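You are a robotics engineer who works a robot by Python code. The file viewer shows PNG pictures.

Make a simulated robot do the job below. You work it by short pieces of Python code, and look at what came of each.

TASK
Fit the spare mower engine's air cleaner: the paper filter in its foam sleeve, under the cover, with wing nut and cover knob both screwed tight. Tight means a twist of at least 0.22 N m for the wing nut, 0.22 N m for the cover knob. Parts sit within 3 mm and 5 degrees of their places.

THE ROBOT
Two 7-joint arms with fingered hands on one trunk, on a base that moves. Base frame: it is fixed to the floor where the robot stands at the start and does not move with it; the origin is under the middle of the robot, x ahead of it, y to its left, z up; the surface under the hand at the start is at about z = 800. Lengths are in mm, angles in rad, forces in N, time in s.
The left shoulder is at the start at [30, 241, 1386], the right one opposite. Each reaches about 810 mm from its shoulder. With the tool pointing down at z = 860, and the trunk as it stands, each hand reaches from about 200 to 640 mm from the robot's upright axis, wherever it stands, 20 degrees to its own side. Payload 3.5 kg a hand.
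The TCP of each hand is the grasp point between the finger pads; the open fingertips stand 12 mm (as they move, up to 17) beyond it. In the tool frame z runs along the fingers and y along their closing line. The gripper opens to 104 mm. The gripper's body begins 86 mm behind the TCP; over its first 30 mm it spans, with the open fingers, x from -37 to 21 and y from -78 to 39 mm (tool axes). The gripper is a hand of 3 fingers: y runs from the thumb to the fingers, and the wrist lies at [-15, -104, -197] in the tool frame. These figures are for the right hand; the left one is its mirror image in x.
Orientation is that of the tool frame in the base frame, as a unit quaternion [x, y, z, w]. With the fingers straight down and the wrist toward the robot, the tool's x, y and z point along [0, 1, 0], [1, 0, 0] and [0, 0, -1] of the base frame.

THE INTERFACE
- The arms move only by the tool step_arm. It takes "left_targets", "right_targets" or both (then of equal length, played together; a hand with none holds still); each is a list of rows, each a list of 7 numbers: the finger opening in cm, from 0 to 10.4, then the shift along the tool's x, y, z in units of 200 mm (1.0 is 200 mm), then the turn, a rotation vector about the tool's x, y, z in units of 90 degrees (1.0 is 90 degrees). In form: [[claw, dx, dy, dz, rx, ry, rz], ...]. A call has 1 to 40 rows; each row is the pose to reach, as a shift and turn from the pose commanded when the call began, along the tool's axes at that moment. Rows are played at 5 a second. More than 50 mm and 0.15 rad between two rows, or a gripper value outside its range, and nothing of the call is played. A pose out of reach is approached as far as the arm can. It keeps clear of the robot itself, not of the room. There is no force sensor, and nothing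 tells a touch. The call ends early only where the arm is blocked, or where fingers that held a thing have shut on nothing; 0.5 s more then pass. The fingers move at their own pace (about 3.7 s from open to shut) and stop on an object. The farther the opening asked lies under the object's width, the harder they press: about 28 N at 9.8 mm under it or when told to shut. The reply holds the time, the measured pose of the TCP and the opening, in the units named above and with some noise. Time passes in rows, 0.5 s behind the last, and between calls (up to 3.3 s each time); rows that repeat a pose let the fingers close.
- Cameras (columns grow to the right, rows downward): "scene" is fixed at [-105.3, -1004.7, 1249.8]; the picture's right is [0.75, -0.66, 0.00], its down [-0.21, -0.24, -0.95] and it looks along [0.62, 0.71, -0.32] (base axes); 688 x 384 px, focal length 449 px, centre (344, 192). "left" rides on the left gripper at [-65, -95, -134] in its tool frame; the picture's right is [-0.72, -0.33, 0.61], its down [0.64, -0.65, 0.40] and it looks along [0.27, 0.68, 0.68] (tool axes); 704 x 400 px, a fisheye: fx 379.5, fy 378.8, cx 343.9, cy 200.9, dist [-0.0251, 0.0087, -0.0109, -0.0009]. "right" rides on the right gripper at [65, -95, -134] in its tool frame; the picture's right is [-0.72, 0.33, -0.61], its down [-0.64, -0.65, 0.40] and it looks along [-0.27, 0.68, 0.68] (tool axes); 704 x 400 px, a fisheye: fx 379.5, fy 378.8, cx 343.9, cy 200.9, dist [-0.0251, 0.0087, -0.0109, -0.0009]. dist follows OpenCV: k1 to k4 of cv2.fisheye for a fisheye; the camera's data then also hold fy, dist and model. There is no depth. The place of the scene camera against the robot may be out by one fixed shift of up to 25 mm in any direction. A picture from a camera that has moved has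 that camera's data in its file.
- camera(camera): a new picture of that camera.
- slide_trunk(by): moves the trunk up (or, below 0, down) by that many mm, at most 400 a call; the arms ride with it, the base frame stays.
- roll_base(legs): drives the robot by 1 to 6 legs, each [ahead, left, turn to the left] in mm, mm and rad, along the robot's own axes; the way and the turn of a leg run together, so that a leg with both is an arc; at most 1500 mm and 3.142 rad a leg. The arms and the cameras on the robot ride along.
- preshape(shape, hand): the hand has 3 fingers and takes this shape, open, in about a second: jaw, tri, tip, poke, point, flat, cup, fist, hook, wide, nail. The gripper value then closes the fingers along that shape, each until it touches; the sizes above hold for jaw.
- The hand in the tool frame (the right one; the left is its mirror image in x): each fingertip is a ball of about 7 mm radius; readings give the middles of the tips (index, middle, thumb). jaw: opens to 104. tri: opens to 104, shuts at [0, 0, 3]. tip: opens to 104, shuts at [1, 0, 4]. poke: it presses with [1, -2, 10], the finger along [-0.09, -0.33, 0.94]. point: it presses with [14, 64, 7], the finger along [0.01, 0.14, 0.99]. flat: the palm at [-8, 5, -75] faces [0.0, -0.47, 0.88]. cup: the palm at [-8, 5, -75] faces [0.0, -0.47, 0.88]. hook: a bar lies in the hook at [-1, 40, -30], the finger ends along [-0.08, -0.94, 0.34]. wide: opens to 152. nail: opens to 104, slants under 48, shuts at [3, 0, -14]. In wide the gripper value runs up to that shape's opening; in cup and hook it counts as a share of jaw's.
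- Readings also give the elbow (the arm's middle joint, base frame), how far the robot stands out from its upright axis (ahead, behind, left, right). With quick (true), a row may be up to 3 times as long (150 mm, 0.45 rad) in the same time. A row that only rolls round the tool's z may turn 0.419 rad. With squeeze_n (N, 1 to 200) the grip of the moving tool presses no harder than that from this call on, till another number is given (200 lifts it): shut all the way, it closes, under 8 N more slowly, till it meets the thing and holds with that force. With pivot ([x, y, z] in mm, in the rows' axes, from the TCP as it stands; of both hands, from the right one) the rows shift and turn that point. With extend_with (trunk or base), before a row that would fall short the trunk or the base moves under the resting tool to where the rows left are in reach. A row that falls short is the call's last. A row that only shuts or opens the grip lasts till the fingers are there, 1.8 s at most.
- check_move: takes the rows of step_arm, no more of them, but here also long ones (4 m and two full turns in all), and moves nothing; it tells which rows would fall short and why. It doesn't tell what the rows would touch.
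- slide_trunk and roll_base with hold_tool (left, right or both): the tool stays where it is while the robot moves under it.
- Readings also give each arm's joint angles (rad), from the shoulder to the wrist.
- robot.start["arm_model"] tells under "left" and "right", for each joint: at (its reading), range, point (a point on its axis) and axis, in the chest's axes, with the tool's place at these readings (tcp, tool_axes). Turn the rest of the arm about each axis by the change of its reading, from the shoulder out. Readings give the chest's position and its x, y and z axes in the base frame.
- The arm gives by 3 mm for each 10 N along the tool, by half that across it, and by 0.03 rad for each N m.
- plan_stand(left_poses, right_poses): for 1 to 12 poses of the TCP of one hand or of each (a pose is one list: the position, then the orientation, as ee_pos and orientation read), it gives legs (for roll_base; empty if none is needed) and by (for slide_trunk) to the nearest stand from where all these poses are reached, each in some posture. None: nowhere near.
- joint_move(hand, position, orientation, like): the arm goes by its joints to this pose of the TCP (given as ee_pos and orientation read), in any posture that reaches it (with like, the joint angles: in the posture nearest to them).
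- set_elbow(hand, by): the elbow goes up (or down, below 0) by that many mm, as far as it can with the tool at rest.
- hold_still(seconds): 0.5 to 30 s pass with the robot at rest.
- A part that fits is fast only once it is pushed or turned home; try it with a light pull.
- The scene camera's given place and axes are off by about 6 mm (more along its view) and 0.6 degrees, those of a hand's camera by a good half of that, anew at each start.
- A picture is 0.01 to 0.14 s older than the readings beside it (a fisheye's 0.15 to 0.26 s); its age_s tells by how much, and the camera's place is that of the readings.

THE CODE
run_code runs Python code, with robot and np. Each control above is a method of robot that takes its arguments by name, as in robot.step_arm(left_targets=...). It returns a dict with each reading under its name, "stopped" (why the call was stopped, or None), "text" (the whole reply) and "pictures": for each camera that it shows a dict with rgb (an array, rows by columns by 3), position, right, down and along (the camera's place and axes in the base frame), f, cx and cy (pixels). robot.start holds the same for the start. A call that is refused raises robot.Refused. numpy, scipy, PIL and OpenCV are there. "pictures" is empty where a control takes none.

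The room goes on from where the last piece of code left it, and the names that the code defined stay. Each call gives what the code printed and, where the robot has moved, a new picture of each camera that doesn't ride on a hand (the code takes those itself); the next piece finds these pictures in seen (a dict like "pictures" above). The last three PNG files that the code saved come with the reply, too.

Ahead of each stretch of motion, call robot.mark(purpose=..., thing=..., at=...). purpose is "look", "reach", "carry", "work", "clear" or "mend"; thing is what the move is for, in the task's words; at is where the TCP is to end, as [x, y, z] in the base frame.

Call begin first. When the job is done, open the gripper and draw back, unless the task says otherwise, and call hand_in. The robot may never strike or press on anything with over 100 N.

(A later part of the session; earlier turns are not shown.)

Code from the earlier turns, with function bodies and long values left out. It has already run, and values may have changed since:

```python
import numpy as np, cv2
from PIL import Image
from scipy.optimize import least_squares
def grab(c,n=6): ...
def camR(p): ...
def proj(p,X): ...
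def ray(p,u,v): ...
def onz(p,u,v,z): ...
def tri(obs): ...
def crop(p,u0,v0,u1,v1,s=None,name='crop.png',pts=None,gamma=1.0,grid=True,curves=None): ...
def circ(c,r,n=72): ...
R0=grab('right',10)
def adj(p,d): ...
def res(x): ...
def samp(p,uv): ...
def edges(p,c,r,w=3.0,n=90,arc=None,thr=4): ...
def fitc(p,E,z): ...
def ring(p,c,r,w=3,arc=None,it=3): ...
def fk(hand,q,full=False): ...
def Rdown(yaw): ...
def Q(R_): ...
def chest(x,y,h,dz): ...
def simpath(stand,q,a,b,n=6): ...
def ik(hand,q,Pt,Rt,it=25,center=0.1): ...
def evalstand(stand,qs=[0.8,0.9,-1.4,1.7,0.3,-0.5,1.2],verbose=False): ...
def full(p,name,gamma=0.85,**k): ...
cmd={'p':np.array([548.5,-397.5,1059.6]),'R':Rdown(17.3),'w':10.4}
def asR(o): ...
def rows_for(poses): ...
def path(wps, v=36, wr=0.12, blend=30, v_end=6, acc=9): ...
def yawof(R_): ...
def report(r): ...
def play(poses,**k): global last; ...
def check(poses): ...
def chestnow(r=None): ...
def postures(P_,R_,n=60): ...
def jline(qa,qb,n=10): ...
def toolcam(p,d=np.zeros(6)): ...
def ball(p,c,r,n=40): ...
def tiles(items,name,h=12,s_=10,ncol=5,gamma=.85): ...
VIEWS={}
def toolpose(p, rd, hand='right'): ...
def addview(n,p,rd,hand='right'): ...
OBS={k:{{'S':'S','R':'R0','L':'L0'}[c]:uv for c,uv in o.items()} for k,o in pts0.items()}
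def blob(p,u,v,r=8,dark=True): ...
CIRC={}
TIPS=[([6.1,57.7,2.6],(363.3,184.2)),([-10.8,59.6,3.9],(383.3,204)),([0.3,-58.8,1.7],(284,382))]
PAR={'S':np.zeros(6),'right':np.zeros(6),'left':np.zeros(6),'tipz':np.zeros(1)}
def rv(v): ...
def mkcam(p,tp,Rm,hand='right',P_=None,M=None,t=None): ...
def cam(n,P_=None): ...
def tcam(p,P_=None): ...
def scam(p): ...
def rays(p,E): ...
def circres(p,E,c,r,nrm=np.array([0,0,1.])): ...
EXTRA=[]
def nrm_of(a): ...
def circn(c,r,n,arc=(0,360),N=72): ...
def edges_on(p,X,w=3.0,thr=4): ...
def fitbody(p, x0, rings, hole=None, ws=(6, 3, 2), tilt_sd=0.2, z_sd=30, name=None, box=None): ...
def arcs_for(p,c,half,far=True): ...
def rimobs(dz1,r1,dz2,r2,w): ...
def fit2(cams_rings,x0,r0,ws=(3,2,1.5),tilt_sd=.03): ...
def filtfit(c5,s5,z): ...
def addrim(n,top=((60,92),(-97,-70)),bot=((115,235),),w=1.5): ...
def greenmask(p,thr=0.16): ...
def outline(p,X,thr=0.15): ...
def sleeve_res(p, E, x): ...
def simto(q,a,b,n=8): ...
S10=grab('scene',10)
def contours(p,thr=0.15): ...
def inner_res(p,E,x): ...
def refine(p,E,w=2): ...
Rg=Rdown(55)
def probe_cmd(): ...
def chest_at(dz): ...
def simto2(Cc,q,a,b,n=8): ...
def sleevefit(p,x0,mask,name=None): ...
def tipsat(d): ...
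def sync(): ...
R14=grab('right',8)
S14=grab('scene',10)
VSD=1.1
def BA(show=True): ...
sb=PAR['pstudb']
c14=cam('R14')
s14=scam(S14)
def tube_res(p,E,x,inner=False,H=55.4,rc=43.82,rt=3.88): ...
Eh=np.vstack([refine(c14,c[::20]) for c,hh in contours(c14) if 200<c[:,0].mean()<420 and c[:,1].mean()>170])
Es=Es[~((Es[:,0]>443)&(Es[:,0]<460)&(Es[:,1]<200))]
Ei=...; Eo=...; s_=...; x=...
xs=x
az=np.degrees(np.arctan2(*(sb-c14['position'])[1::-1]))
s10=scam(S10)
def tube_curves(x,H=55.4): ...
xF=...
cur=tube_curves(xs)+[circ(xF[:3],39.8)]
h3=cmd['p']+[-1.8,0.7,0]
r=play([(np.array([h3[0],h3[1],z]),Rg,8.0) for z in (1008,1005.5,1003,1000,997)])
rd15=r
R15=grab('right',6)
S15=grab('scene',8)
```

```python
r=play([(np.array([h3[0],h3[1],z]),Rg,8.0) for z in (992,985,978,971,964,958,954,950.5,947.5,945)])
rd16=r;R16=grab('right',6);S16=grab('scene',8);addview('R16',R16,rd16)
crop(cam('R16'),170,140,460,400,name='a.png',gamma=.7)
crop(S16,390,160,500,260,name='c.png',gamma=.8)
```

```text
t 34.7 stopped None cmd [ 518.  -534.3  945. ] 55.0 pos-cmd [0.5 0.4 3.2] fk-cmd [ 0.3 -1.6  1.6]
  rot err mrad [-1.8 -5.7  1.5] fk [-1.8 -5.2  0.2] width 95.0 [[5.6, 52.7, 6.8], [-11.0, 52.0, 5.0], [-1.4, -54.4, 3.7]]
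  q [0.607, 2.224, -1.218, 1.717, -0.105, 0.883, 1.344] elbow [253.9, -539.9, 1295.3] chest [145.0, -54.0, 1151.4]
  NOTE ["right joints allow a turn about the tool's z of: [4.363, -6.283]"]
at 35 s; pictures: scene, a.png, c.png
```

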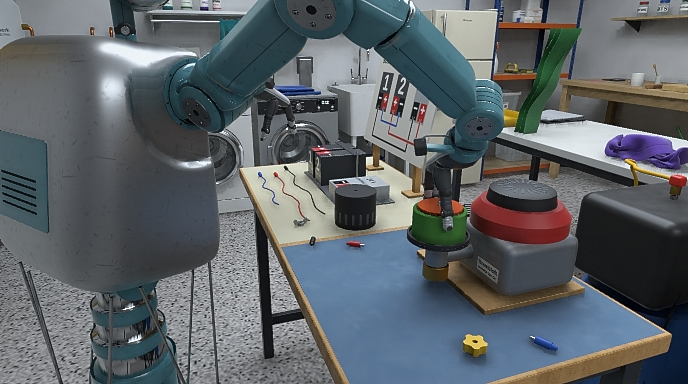

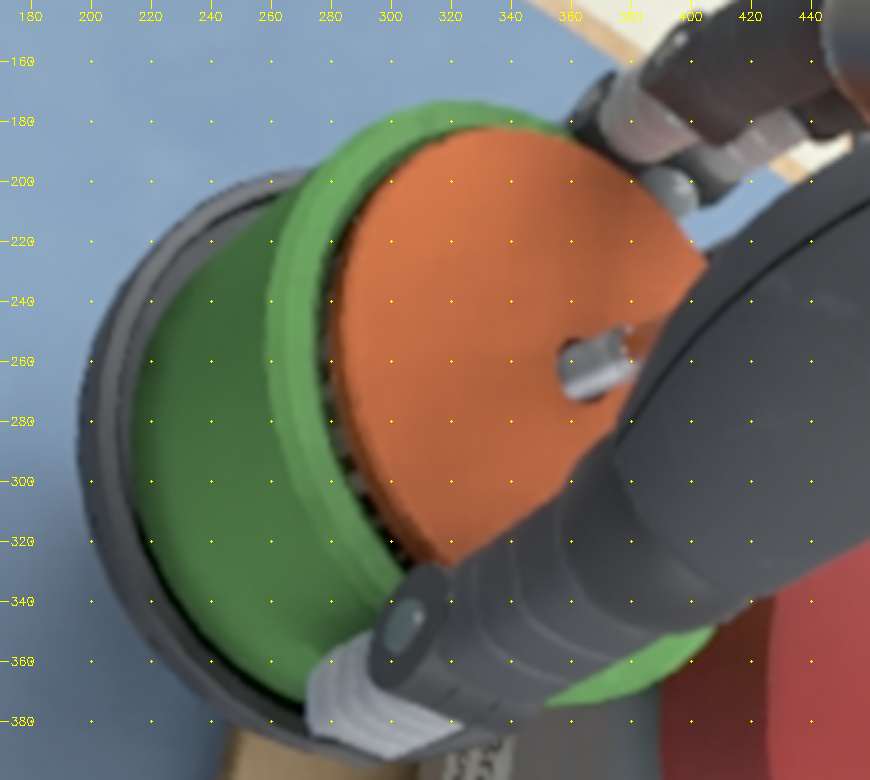

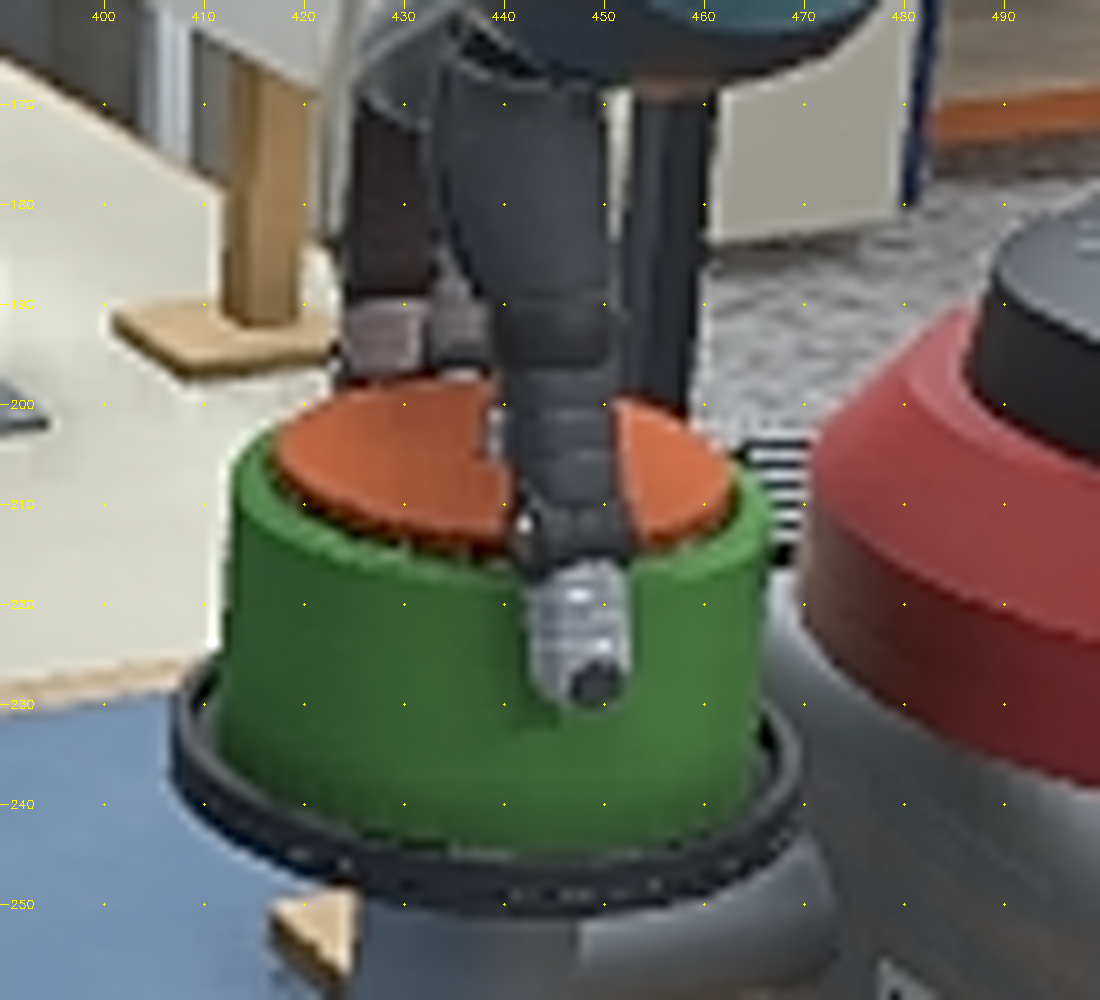

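```python
L3=grab('left',10);addview('L3',L3,rd16,'left')
wn=PAR['pwing'];print(wn,proj(cam('L3'),wn))
ts=[]
for n in ['L2','L3','R2','R5','R14','S']:
    p=cam(n);u,v=proj(p,wn+[0,0,2])[0];H,Wd=p['rgb'].shape[:2];h_=27 if n=='L3' else (24 if n!='S' else 12)
    u0=int(np.clip(u-h_,0,Wd-2*h_));v0=int(np.clip(v-h_,0,H-2*h_))
    c=crop(p,u0,v0,u0+2*h_,v0+2*h_,s=216//h_,name=None,gamma=1.2);cv2.putText(c,n,(3,c.shape[0]-6),0,.6,(255,255,255),1);ts.append(c)
Image.fromarray(np.vstack([np.hstack(ts[:3]),np.hstack(ts[3:])])).save('a.png')
```

```text
[ 491.67276179 -139.2404287   811.24554394] [[687.59616616 317.44063807]]
at 35 s; pictures: a.png
```

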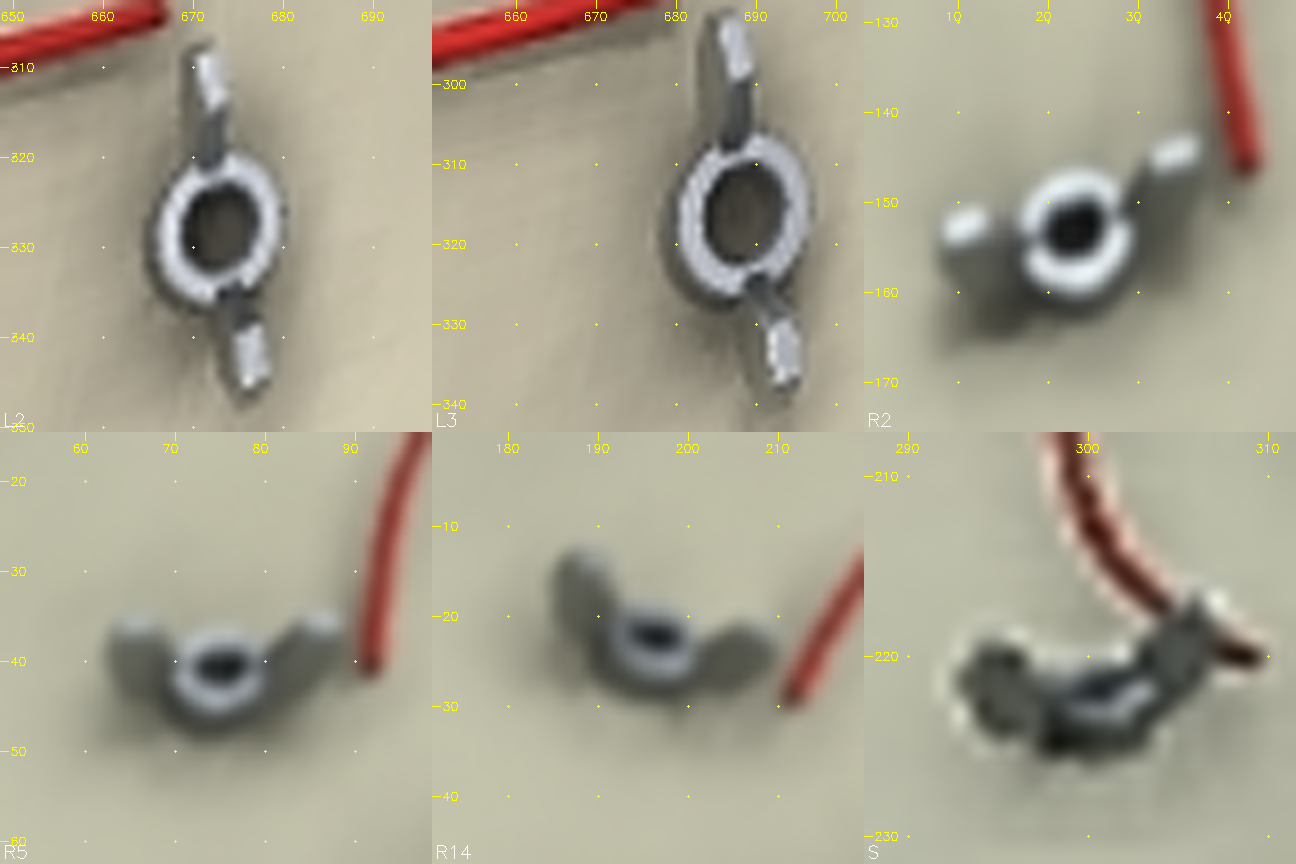

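```python
OBS['wing']['L3']=(688.4,316.2)
OBS['wA']={'L2':(672,311.7),'L3':(687.6,295.5),'R2':(34.1,144.5),'R5':(86,35.6),'R0':(76.2,131),'R1':(41.5,204.1)}
OBS['wB']={'L2':(676.4,341.9),'L3':(693.5,333.7),'R2':(10.7,152.6),'R5':(65.8,35.6),'R0':(61.5,140.2),'R1':(23.8,211)}
BA(show=['right','pwing','pwA','pwB','pbluec','pstudb'])
d=PAR['pwA']-PAR['pwB'];wy=np.degrees(np.arctan2(d[1],d[0]))+90;print('yaw',wy)
wn=PAR['pwing'];Rw=Rdown(wy)
gn=wn+2.3*Rw[:,0]-1.2*Rw[:,1]
p0=cmd['p'].copy()
pre=[(p0+[0,0,0],Rg,11.4)]
cmd_w=cmd['w']
pp=path([([518,-534,985],57,11.4),([518,-532,1035],60,3.4),([gn[0],gn[1]-15,885],wy,3.4),([gn[0],gn[1],840],wy,3.4)],v=42,blend=30)
print(np.array([p[0] for p in pp]).round(0));t=robot.check_move(right_targets=rows_for(pre+pp))['text'];print(t)
if t.startswith('every'):
    robot.mark(purpose='clear',thing='foam sleeve',at=[518,-534,1030])
    play(pre)
    robot.mark(purpose='reach',thing='wing nut',at=[float(gn[0]),float(gn[1]),814])
    r=play(pp)
    rd17=r;R17=grab('right',8);S17=grab('scene',8);addview('R17',R17,rd17)
    c17=cam('R17');full(c17,'a.png',pts=proj(c17,[PAR['p'+k] for k in OBS]))
    crop(S17,390,170,500,260,name='c.png',gamma=.8)
```

```text
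cost 83.1 659
right [ 0.1 -2.2 -0.7] [ 1.1 -1.  -2.2] +- [0.8 0.8 1.7]
pwing [ 491.8 -139.2  811.1] [] +- [1.3 1.  2. ]
pstudb [ 521.6 -535.3  916.2] [] +- [1.1 0.7 1.9]
pbluec [ 385.8 -214.   802.6] [] +- [1.2 1.  2. ]
pwA [ 506.5 -141.3  820.6] [] +- [1.3 1.  2. ]
pwB [ 477.  -136.9  820.3] [] +- [1.3 1.  2. ]
yaw 81.48960092408828
[[ 518. -534.  955.]
 [ 518. -534.  973.]
 [ 518. -533. 1000.]
 [ 518. -526. 1026.]
 [ 515. -495. 1020.]
 [ 512. -457. 1005.]
 [ 509. -420.  990.]
 [ 507. -382.  975.]
 [ 504. -345.  960.]
 [ 501. -307.  945.]
 [ 498. -269.  931.]
 [ 495. -232.  916.]
 [ 492. -195.  901.]
 [ 490. -164.  886.]
 [ 489. -149.  867.]
 [ 489. -143.  849.]
 [ 489. -140.  840.]]
every row is in reach
right fingertips at the last pose, as now bent (base frame): [[491.0, -86.0, 835.0], [508.0, -90.0, 835.0], [482.0, -193.0, 837.0]]
t 36.1 stopped None cmd [ 518.  -534.3  945. ] 55.0 pos-cmd [-1.1  0.3 -0.3] fk-cmd [ 0.3 -1.1 -0.4]
  rot err mrad [-0.6 -1.9  1.5] fk [-2.1 -1.8  1.3] width 113.7 [[6.0, 65.0, 0.3], [-11.5, 64.4, 1.3], [-0.1, -64.6, -1.0]]
  q [0.604, 2.222, -1.218, 1.719, -0.106, 0.88, 1.344] elbow [256.3, -542.5, 1299.1] chest [145.5, -54.2, 1151.3]
  NOTE ["right joints allow a turn about the tool's z of: [4.363, -6.283]"]
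t 39.9 stopped None cmd [ 489.3 -140.1  840. ] 81.5 pos-cmd [-1.9  2.2 -0.7] fk-cmd [-1.5 -0.3 -0.2]
  rot err mrad [-1.8  2.1 -3.6] fk [-2.7  2.1 -3.7] width 32.7 [[5.7, 24.8, 4.3], [-11.5, 24.2, 4.2], [-0.4, -25.2, 3.7]]
  q [-0.738, 2.4, 0.229, 2.354, -0.126, -0.176, 1.667] elbow [483.6, -409.4, 1262.6] chest [145.7, -54.2, 1151.2]
  NOTE ["right joints allow a turn about the tool's z of: [0.349, -1.745]"]
at 40 s; pictures: scene, a.png, c.png
```

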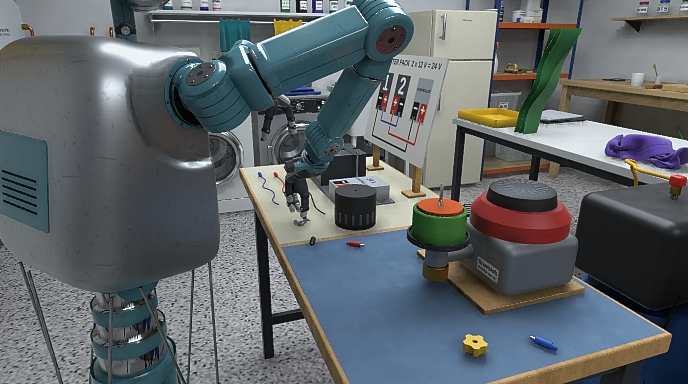

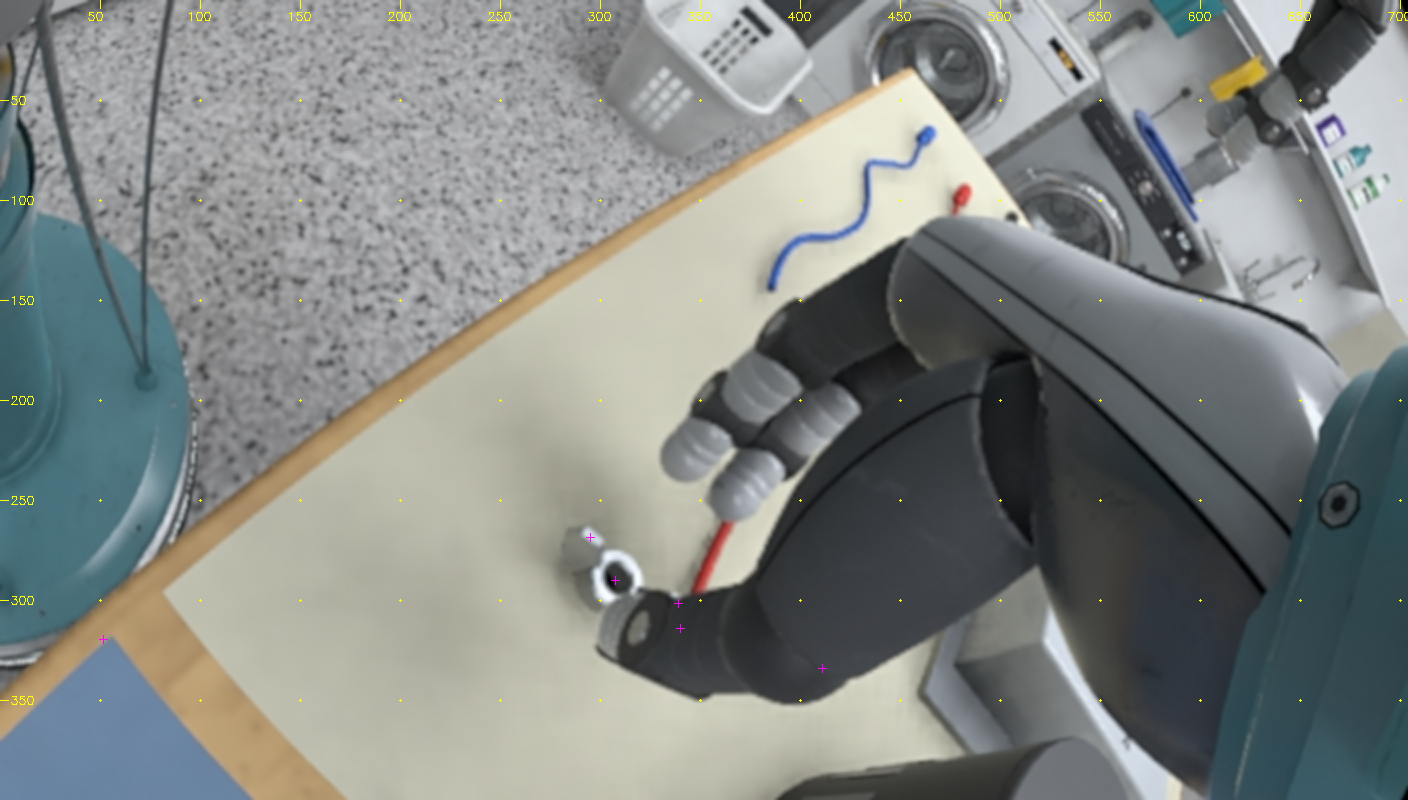

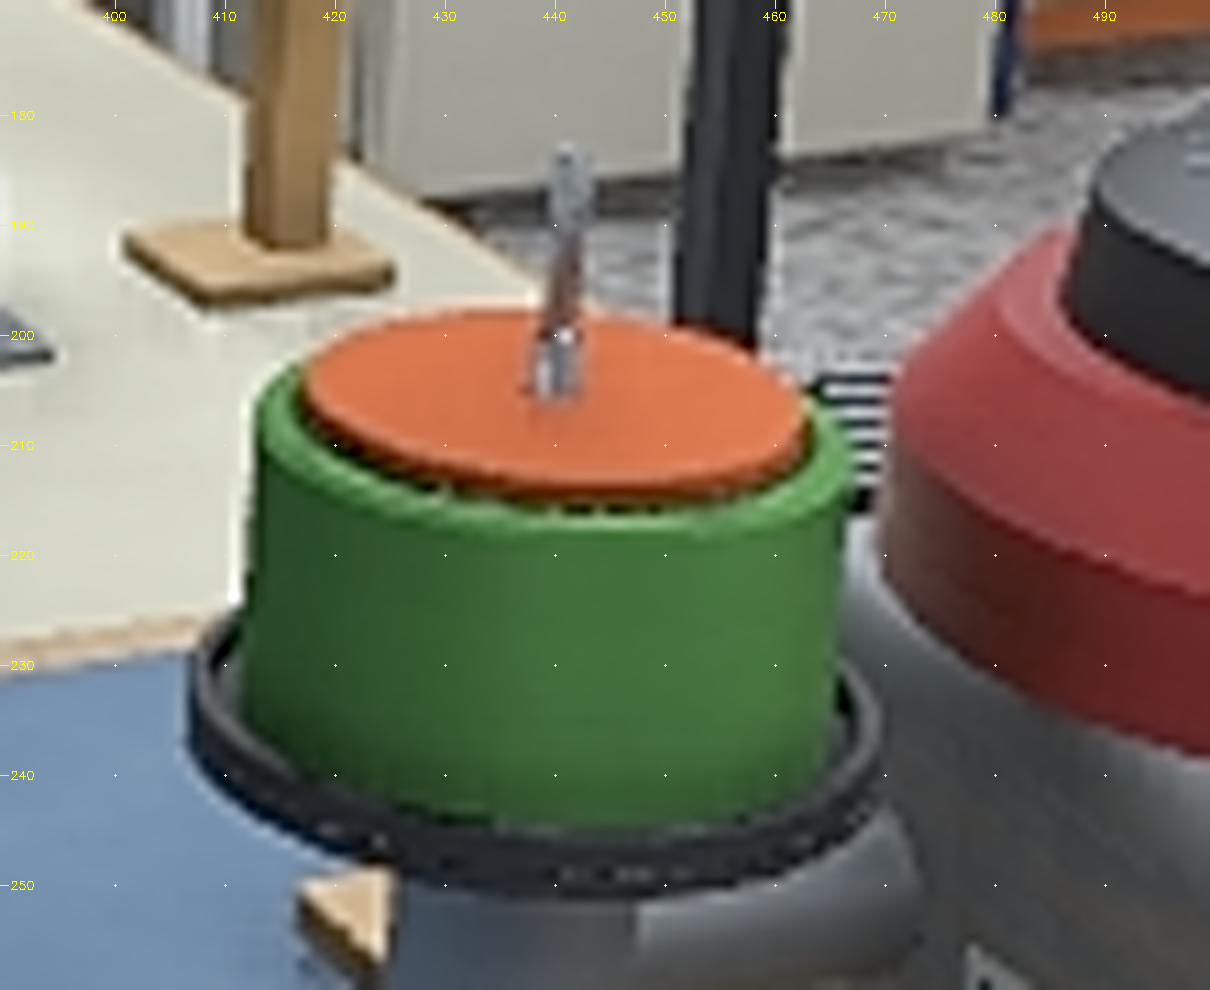

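```python
L4=grab('left',10);addview('L4',L4,rd17,'left')
def tipsW(n,rd):
    V=VIEWS[n];e=PAR.get('v'+n,np.zeros(6));return V['tp']+e[:3]+np.array(rd['right_fingertips'])@(rv(e[3:])@V['R']).T
OBS['wing']['R17']=(308.7,287.7);OBS['bluec']['R17']=(55.5,317.5)
c17=cam('R17');F=tipsW('R17',rd17)
crop(c17,270,195,400,340,name='a.png',curves=[ball(c17,f,7) for f in F],pts=[OBS['wing']['R17']])
l4=cam('L4')
c1=crop(l4,624,270,704,370,s=8,name=None,curves=[ball(l4,f,7) for f in F]);c2=crop(c17,30,280,90,380,s=8,name=None,pts=[OBS['bluec']['R17']])
Image.fromarray(np.hstack([c1,c2])).save('b.png')
s17=scam(S17);crop(s17,275,180,325,235,name='c.png',curves=[ball(s17,f,7,20) for f in F])
```

```text
at 40 s; pictures: a.png, b.png, c.png
```

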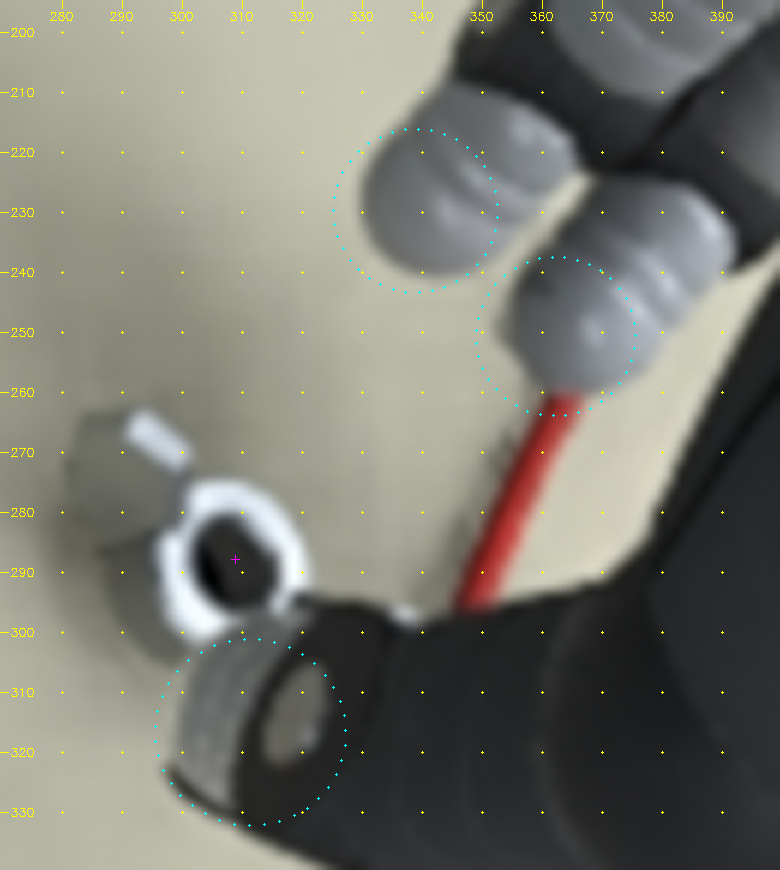

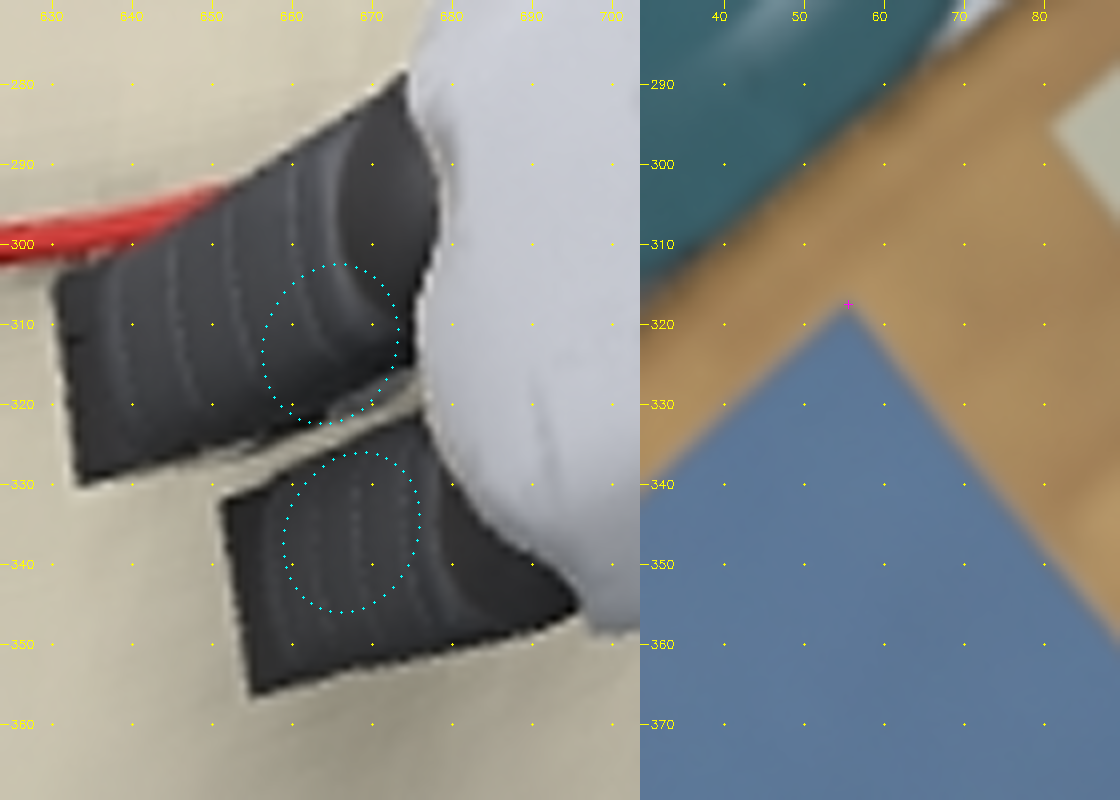

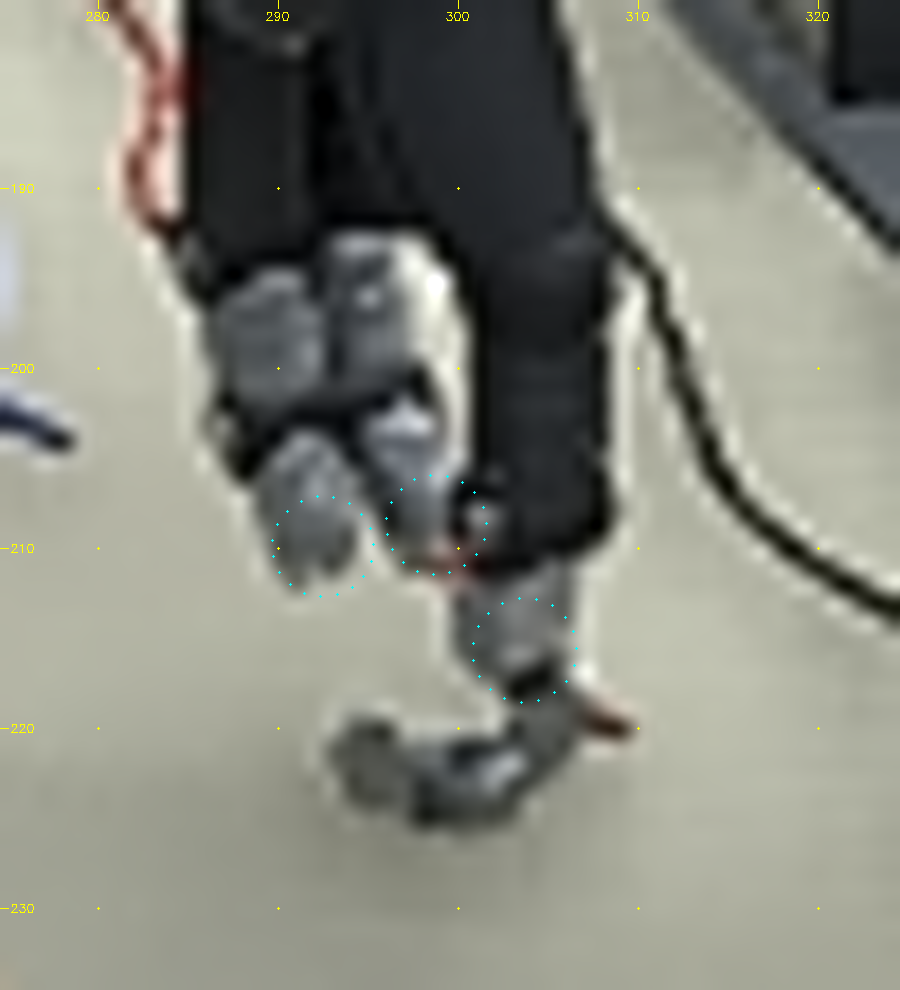

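```python
OBS['wing']['R17']=(308.9,288.3);OBS['wB']['R17']=(295.7,267.7);OBS['bluec']['R17']=(55.5,317.0)
BA(show=['right','vR17','pwing','pwA','pwB','pbluec','pstudb','tipz'])
def totool(n,X):
    V=VIEWS[n];e=PAR.get('v'+n,np.zeros(6));return (np.array(X)-V['tp']-e[:3])@(rv(e[3:])@V['R'])
wn=PAR['pwing'];print('nut in tool',totool('R17',wn),totool('R17',PAR['pwB']),totool('R17',PAR['pwA']))
c17=cam('R17');F=tipsW('R17',rd17)
crop(c17,270,250,345,325,name='a.png',curves=[proj(c17,circ(wn,7.5,40)),proj(c17,circ(wn,4.5,30)),proj(c17,circ(wn-[0,0,8.3],8,40))])
s17=scam(S17);crop(s17,275,180,325,235,name='c.png',curves=[ball(s17,f,7,20) for f in F],s=12)
```

```text
cost 85.9 671
right [ 0.6 -2.5 -0.9] [ 1.3 -1.2 -1.2] +- [0.7 0.8 1.7]
tipz [-2.2] [] +- [1.7]
pwing [ 492.  -138.5  810.6] [] +- [1.  0.9 1.9]
pstudb [ 521.4 -535.2  915.9] [] +- [1.  0.7 1.9]
pbluec [ 385.9 -212.9  801.6] [] +- [0.9 0.8 1.8]
pwA [ 506.7 -140.7  819.9] [] +- [1.1 0.9 1.9]
pwB [ 477.1 -136.3  819.4] [] +- [1.  0.9 1.9]
vR17 [-0.5 -0.7  0.5] [-0.1  0.1  0.3] +- [0.8 0.8 0.6]
nut in tool [-4.25358289  1.35003037 30.10149437] [10.80151816  1.27084614 21.31211815] [-19.09203669   1.40805121  20.68550188]
at 40 s; pictures: a.png, c.png
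```

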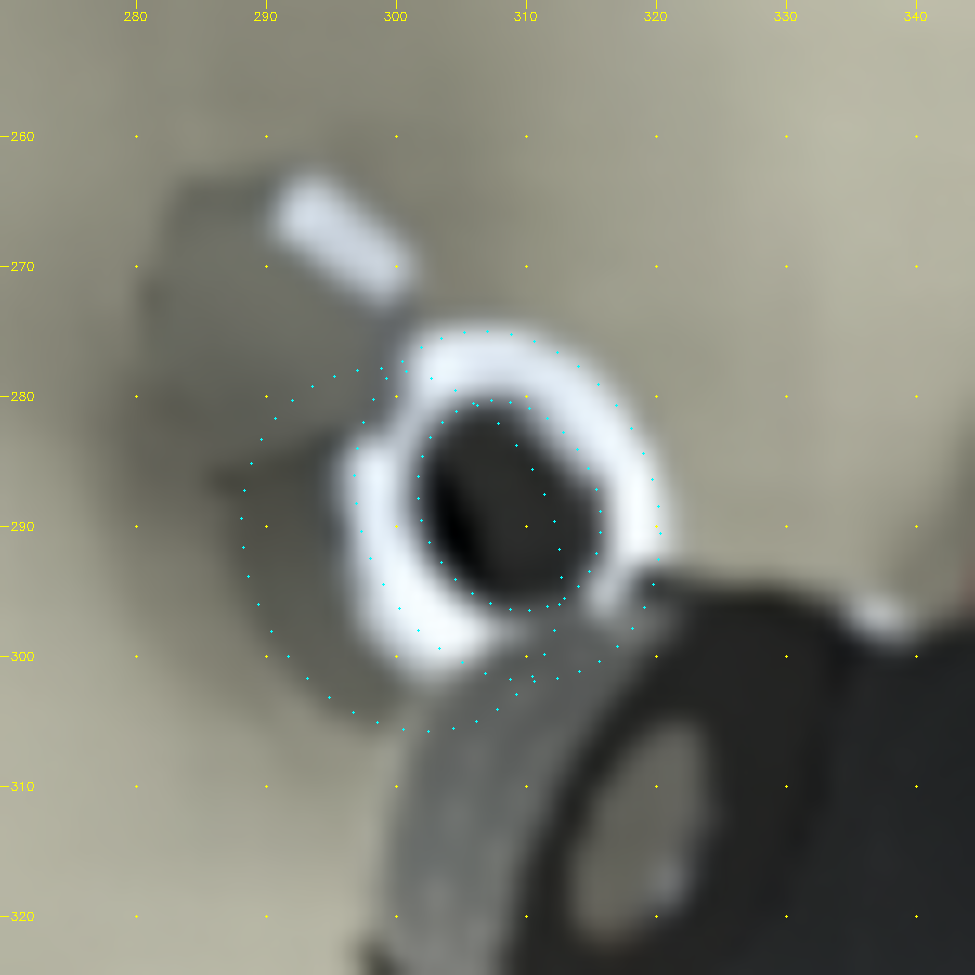

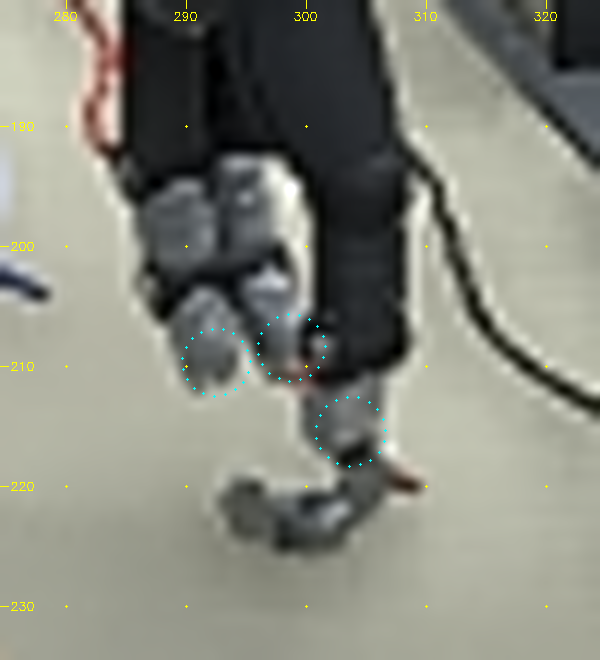

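```python
Rw=cmd['R'].copy();g=cmd['p']-2.2*Rw[:,0]+0.2*Rw[:,1];g[2]=840-28.8
r=play(path([(g,Rw,2.6)],v=12,v_end=3,acc=4))
rd18=r;R18=grab('right',8);S18=grab('scene',8);addview('R18',R18,rd18)
c18=cam('R18');F=tipsW('R18',rd18);print(F.round(1),totool('R18',wn))
crop(c18,280,200,400,330,name='a.png',curves=[ball(c18,f,7) for f in F]+[proj(c18,circ(wn,7.5,40))])
s18=scam(S18);crop(s18,275,190,325,240,name='c.png',s=14)
```

```text
t 41.2 stopped None cmd [ 491.5 -140.2  811.2] 81.5 pos-cmd [ 0.6 -0.7  0. ] fk-cmd [ 0.7 -1.4  0.2]
  rot err mrad [ 0.   0.  -3.6] fk [-0.5  0.5 -4.1] width 26.7 [[6.1, 19.9, 3.5], [-10.9, 21.2, 4.5], [-0.4, -21.0, 3.2]]
  q [-0.871, 2.372, 0.279, 2.29, -0.161, -0.199, 1.635] elbow [492.9, -409.2, 1234.8] chest [145.5, -54.2, 1151.3]
  NOTE ["right joints allow a turn about the tool's z of: [0.873, -1.571]"]
[[ 489.3 -120.2  808.2]
 [ 506.3 -121.5  807.2]
 [ 489.5 -161.6  808.4]] [0.64626512 2.25805334 1.09397657]
at 41 s; pictures: scene, a.png, c.png
```

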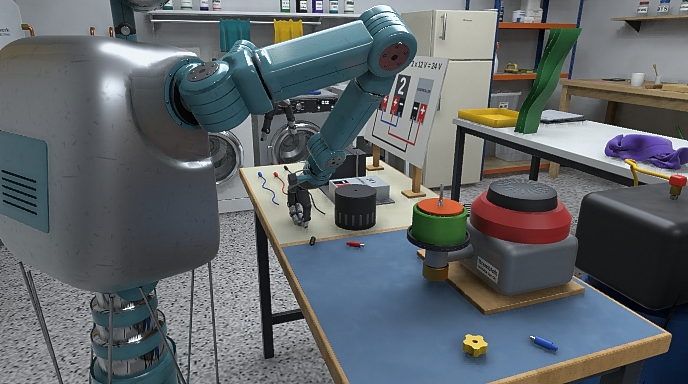

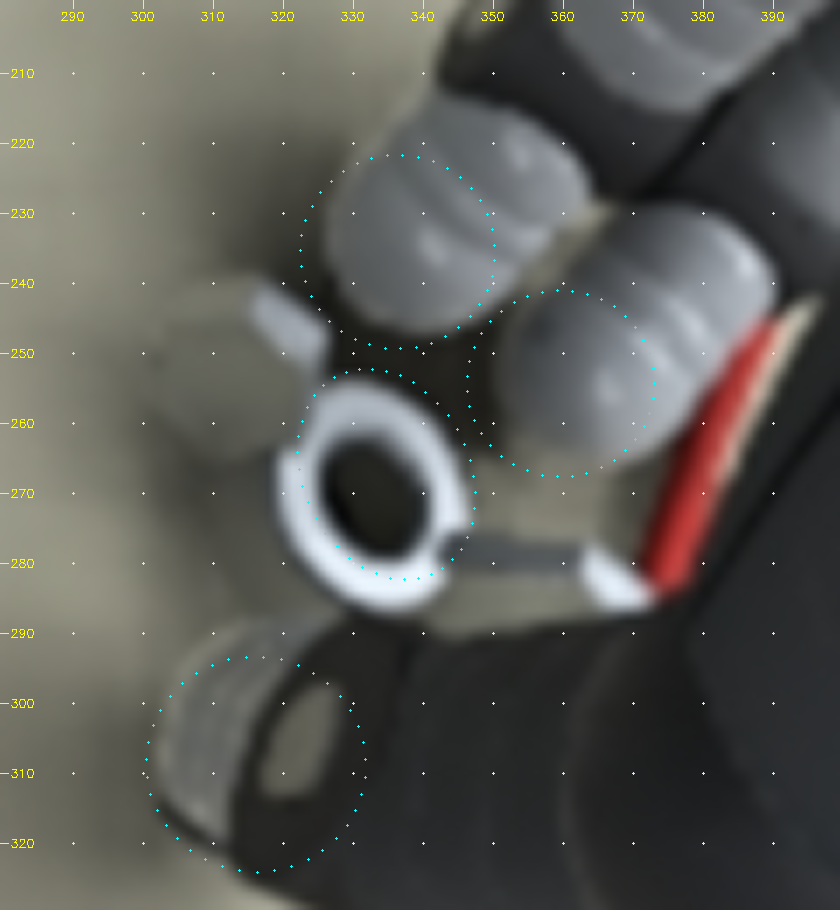

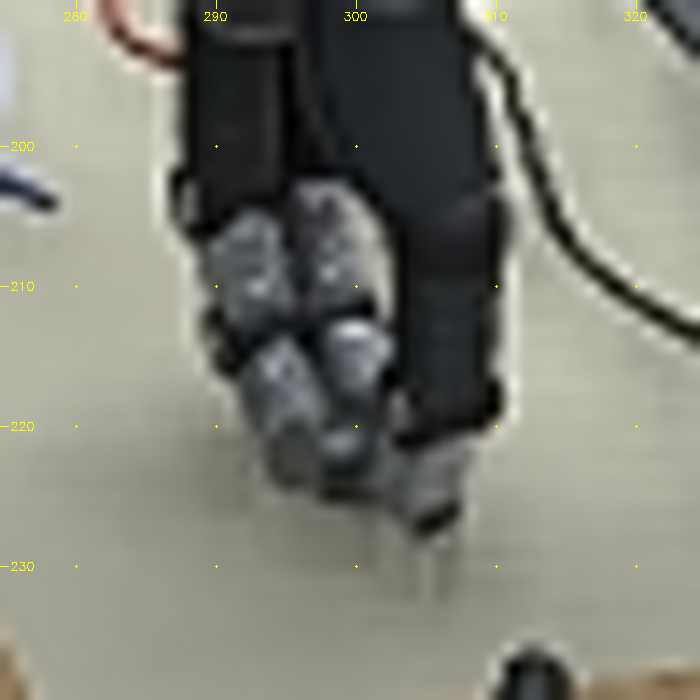

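```python
T=tcam(R18);print(onz(T,332.8,270.4,1.1),onz(T,332.8,270.4,2.5))
g=cmd['p']+1.5*Rw[:,0]+[0,0,-1.3]
r=play([(g,Rw,2.6),(g,Rw,0.0),(g,Rw,0.0)],squeeze_n=12)
rd19=r;R19=grab('right',8);S19=grab('scene',8);addview('R19',R19,rd19)
c19=cam('R19');F=tipsW('R19',rd19)
crop(c19,280,200,400,330,name='a.png',curves=[ball(c19,f,7) for f in F])
```

```text
[ 0.98526894 -0.05725123  1.1       ] [0.32142413 0.94332692 2.5       ]
t 42.9 stopped None cmd [ 490.1 -140.   809.9] 81.5 pos-cmd [0.7 0.1 0.9] fk-cmd [0.2 0.4 2.2]
  rot err mrad [ 2.1  1.8 -5.6] fk [ 2.   1.1 -5.6] width 8.9 [[5.9, 10.0, 4.0], [-10.8, 9.6, 3.2], [0.6, -12.9, 2.3]]
  q [-0.86, 2.386, 0.265, 2.297, -0.237, -0.206, 1.721] elbow [492.0, -407.3, 1238.1] chest [144.9, -52.6, 1150.6]
  NOTE ["right joints allow a turn about the tool's z of: [0.873, -1.571]"]
at 43 s; pictures: scene, a.png
```

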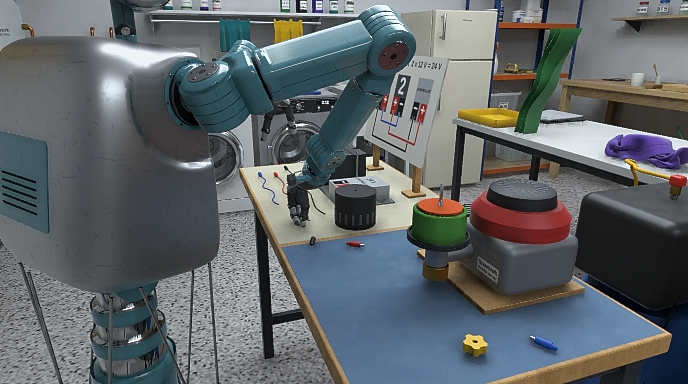

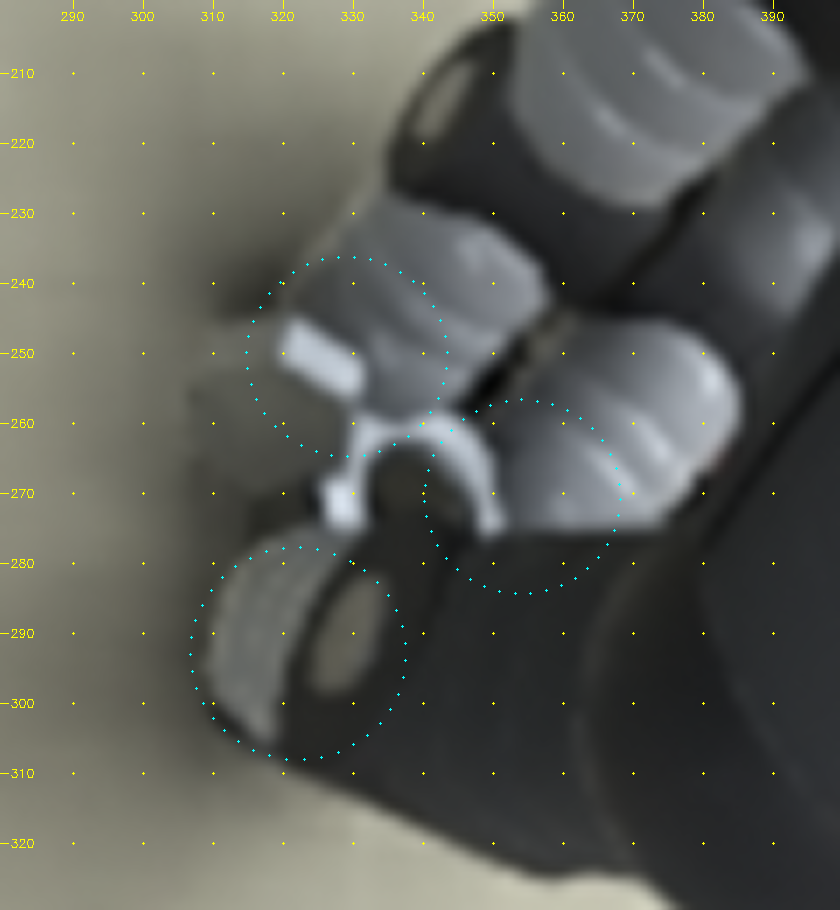

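```python
robot.mark(purpose='carry',thing='wing nut',at=[520,-535,978])
g=cmd['p'].copy()
r=play([(g+[0,0,dz],Rw,0.0) for dz in (4,11,20,30)])
rd20=r;R20=grab('right',8);S20=grab('scene',8);addview('R20',R20,rd20)
c20=cam('R20');F=tipsW('R20',rd20)
c1=crop(R19,295,225,385,315,s=7,name=None);c2=crop(R20,295,225,385,315,s=7,name=None)
Image.fromarray(np.hstack([c1,c2])).save('a.png')
crop(S20,275,185,325,235,name='c.png',s=14)
```

```text
t 44.2 stopped None cmd [ 490.1 -140.   839.9] 81.5 pos-cmd [-0.6  0.2 -1.1] fk-cmd [ 0.4  0.4 -1.1]
  rot err mrad [ 0.1  2.  -5.6] fk [ 0.3  1.4 -5.4] width 4.3 [[5.9, 2.9, 3.4], [-10.6, 3.5, 1.6], [-0.3, -5.0, 0.0]]
  q [-0.735, 2.403, 0.222, 2.344, -0.19, -0.168, 1.731] elbow [485.8, -405.4, 1263.6] chest [145.3, -52.7, 1150.6]
  NOTE ["right joints allow a turn about the tool's z of: [0.524, -1.745]"]
at 44 s; pictures: scene, a.png, c.png
```

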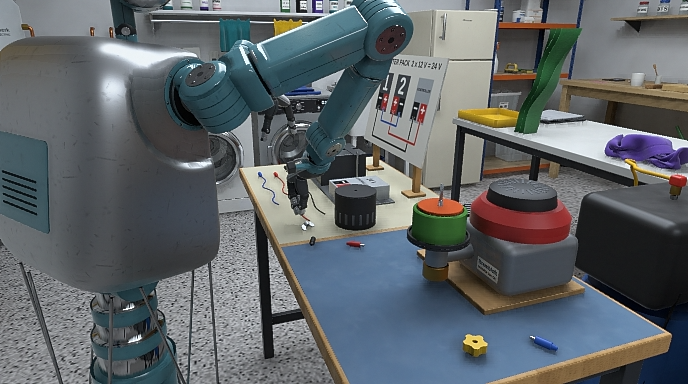

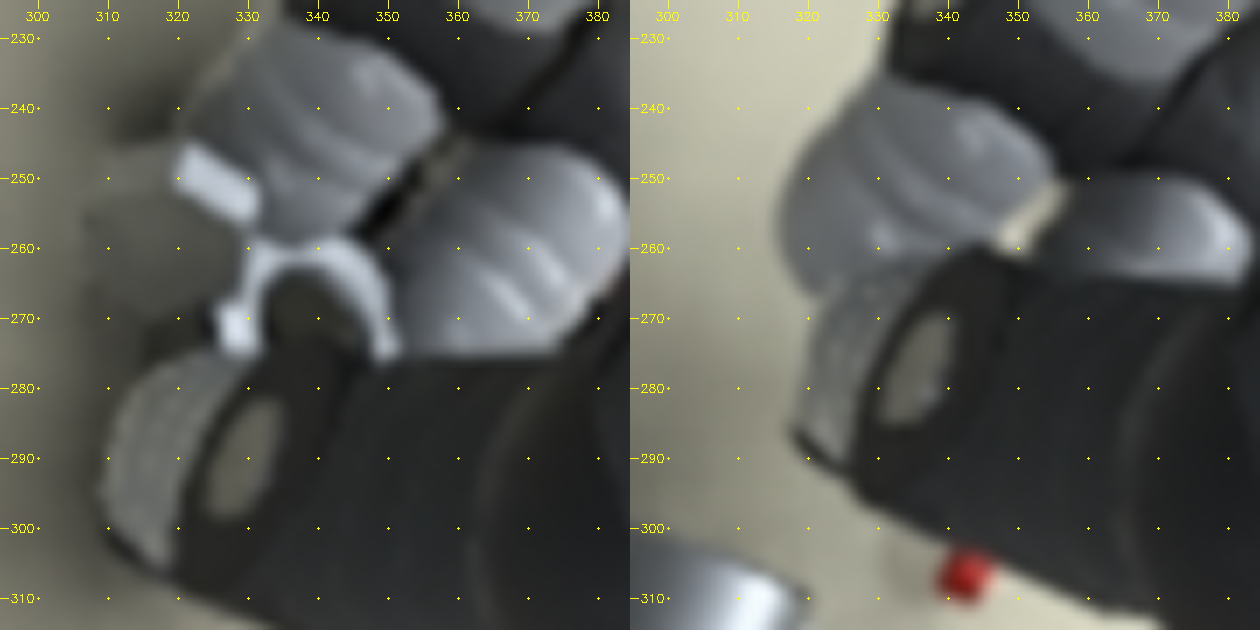

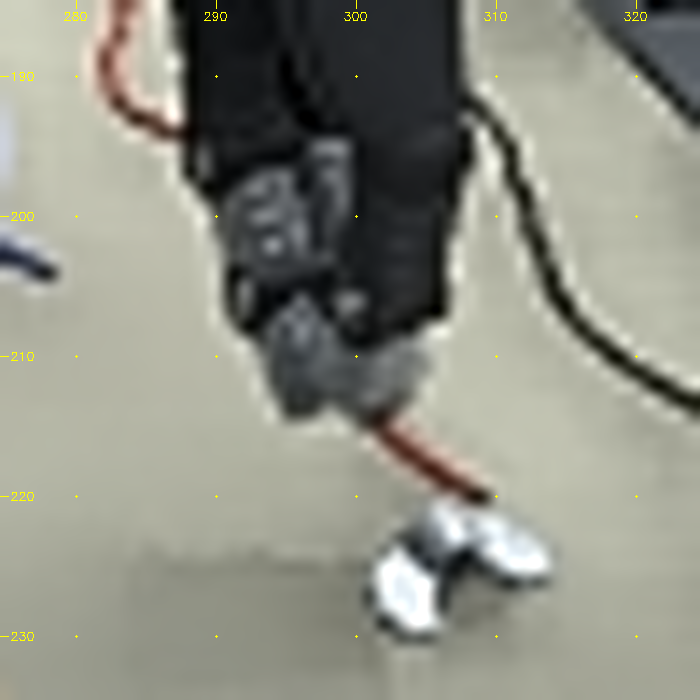

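```python
L5=grab('left',10);addview('L5',L5,rd20,'left')
full(c20,'a.png')
crop(R20,255,275,365,385,name='b.png',gamma=.8)
full(L5,'c.png')
```

```text
at 44 s; pictures: a.png, b.png, c.png
```

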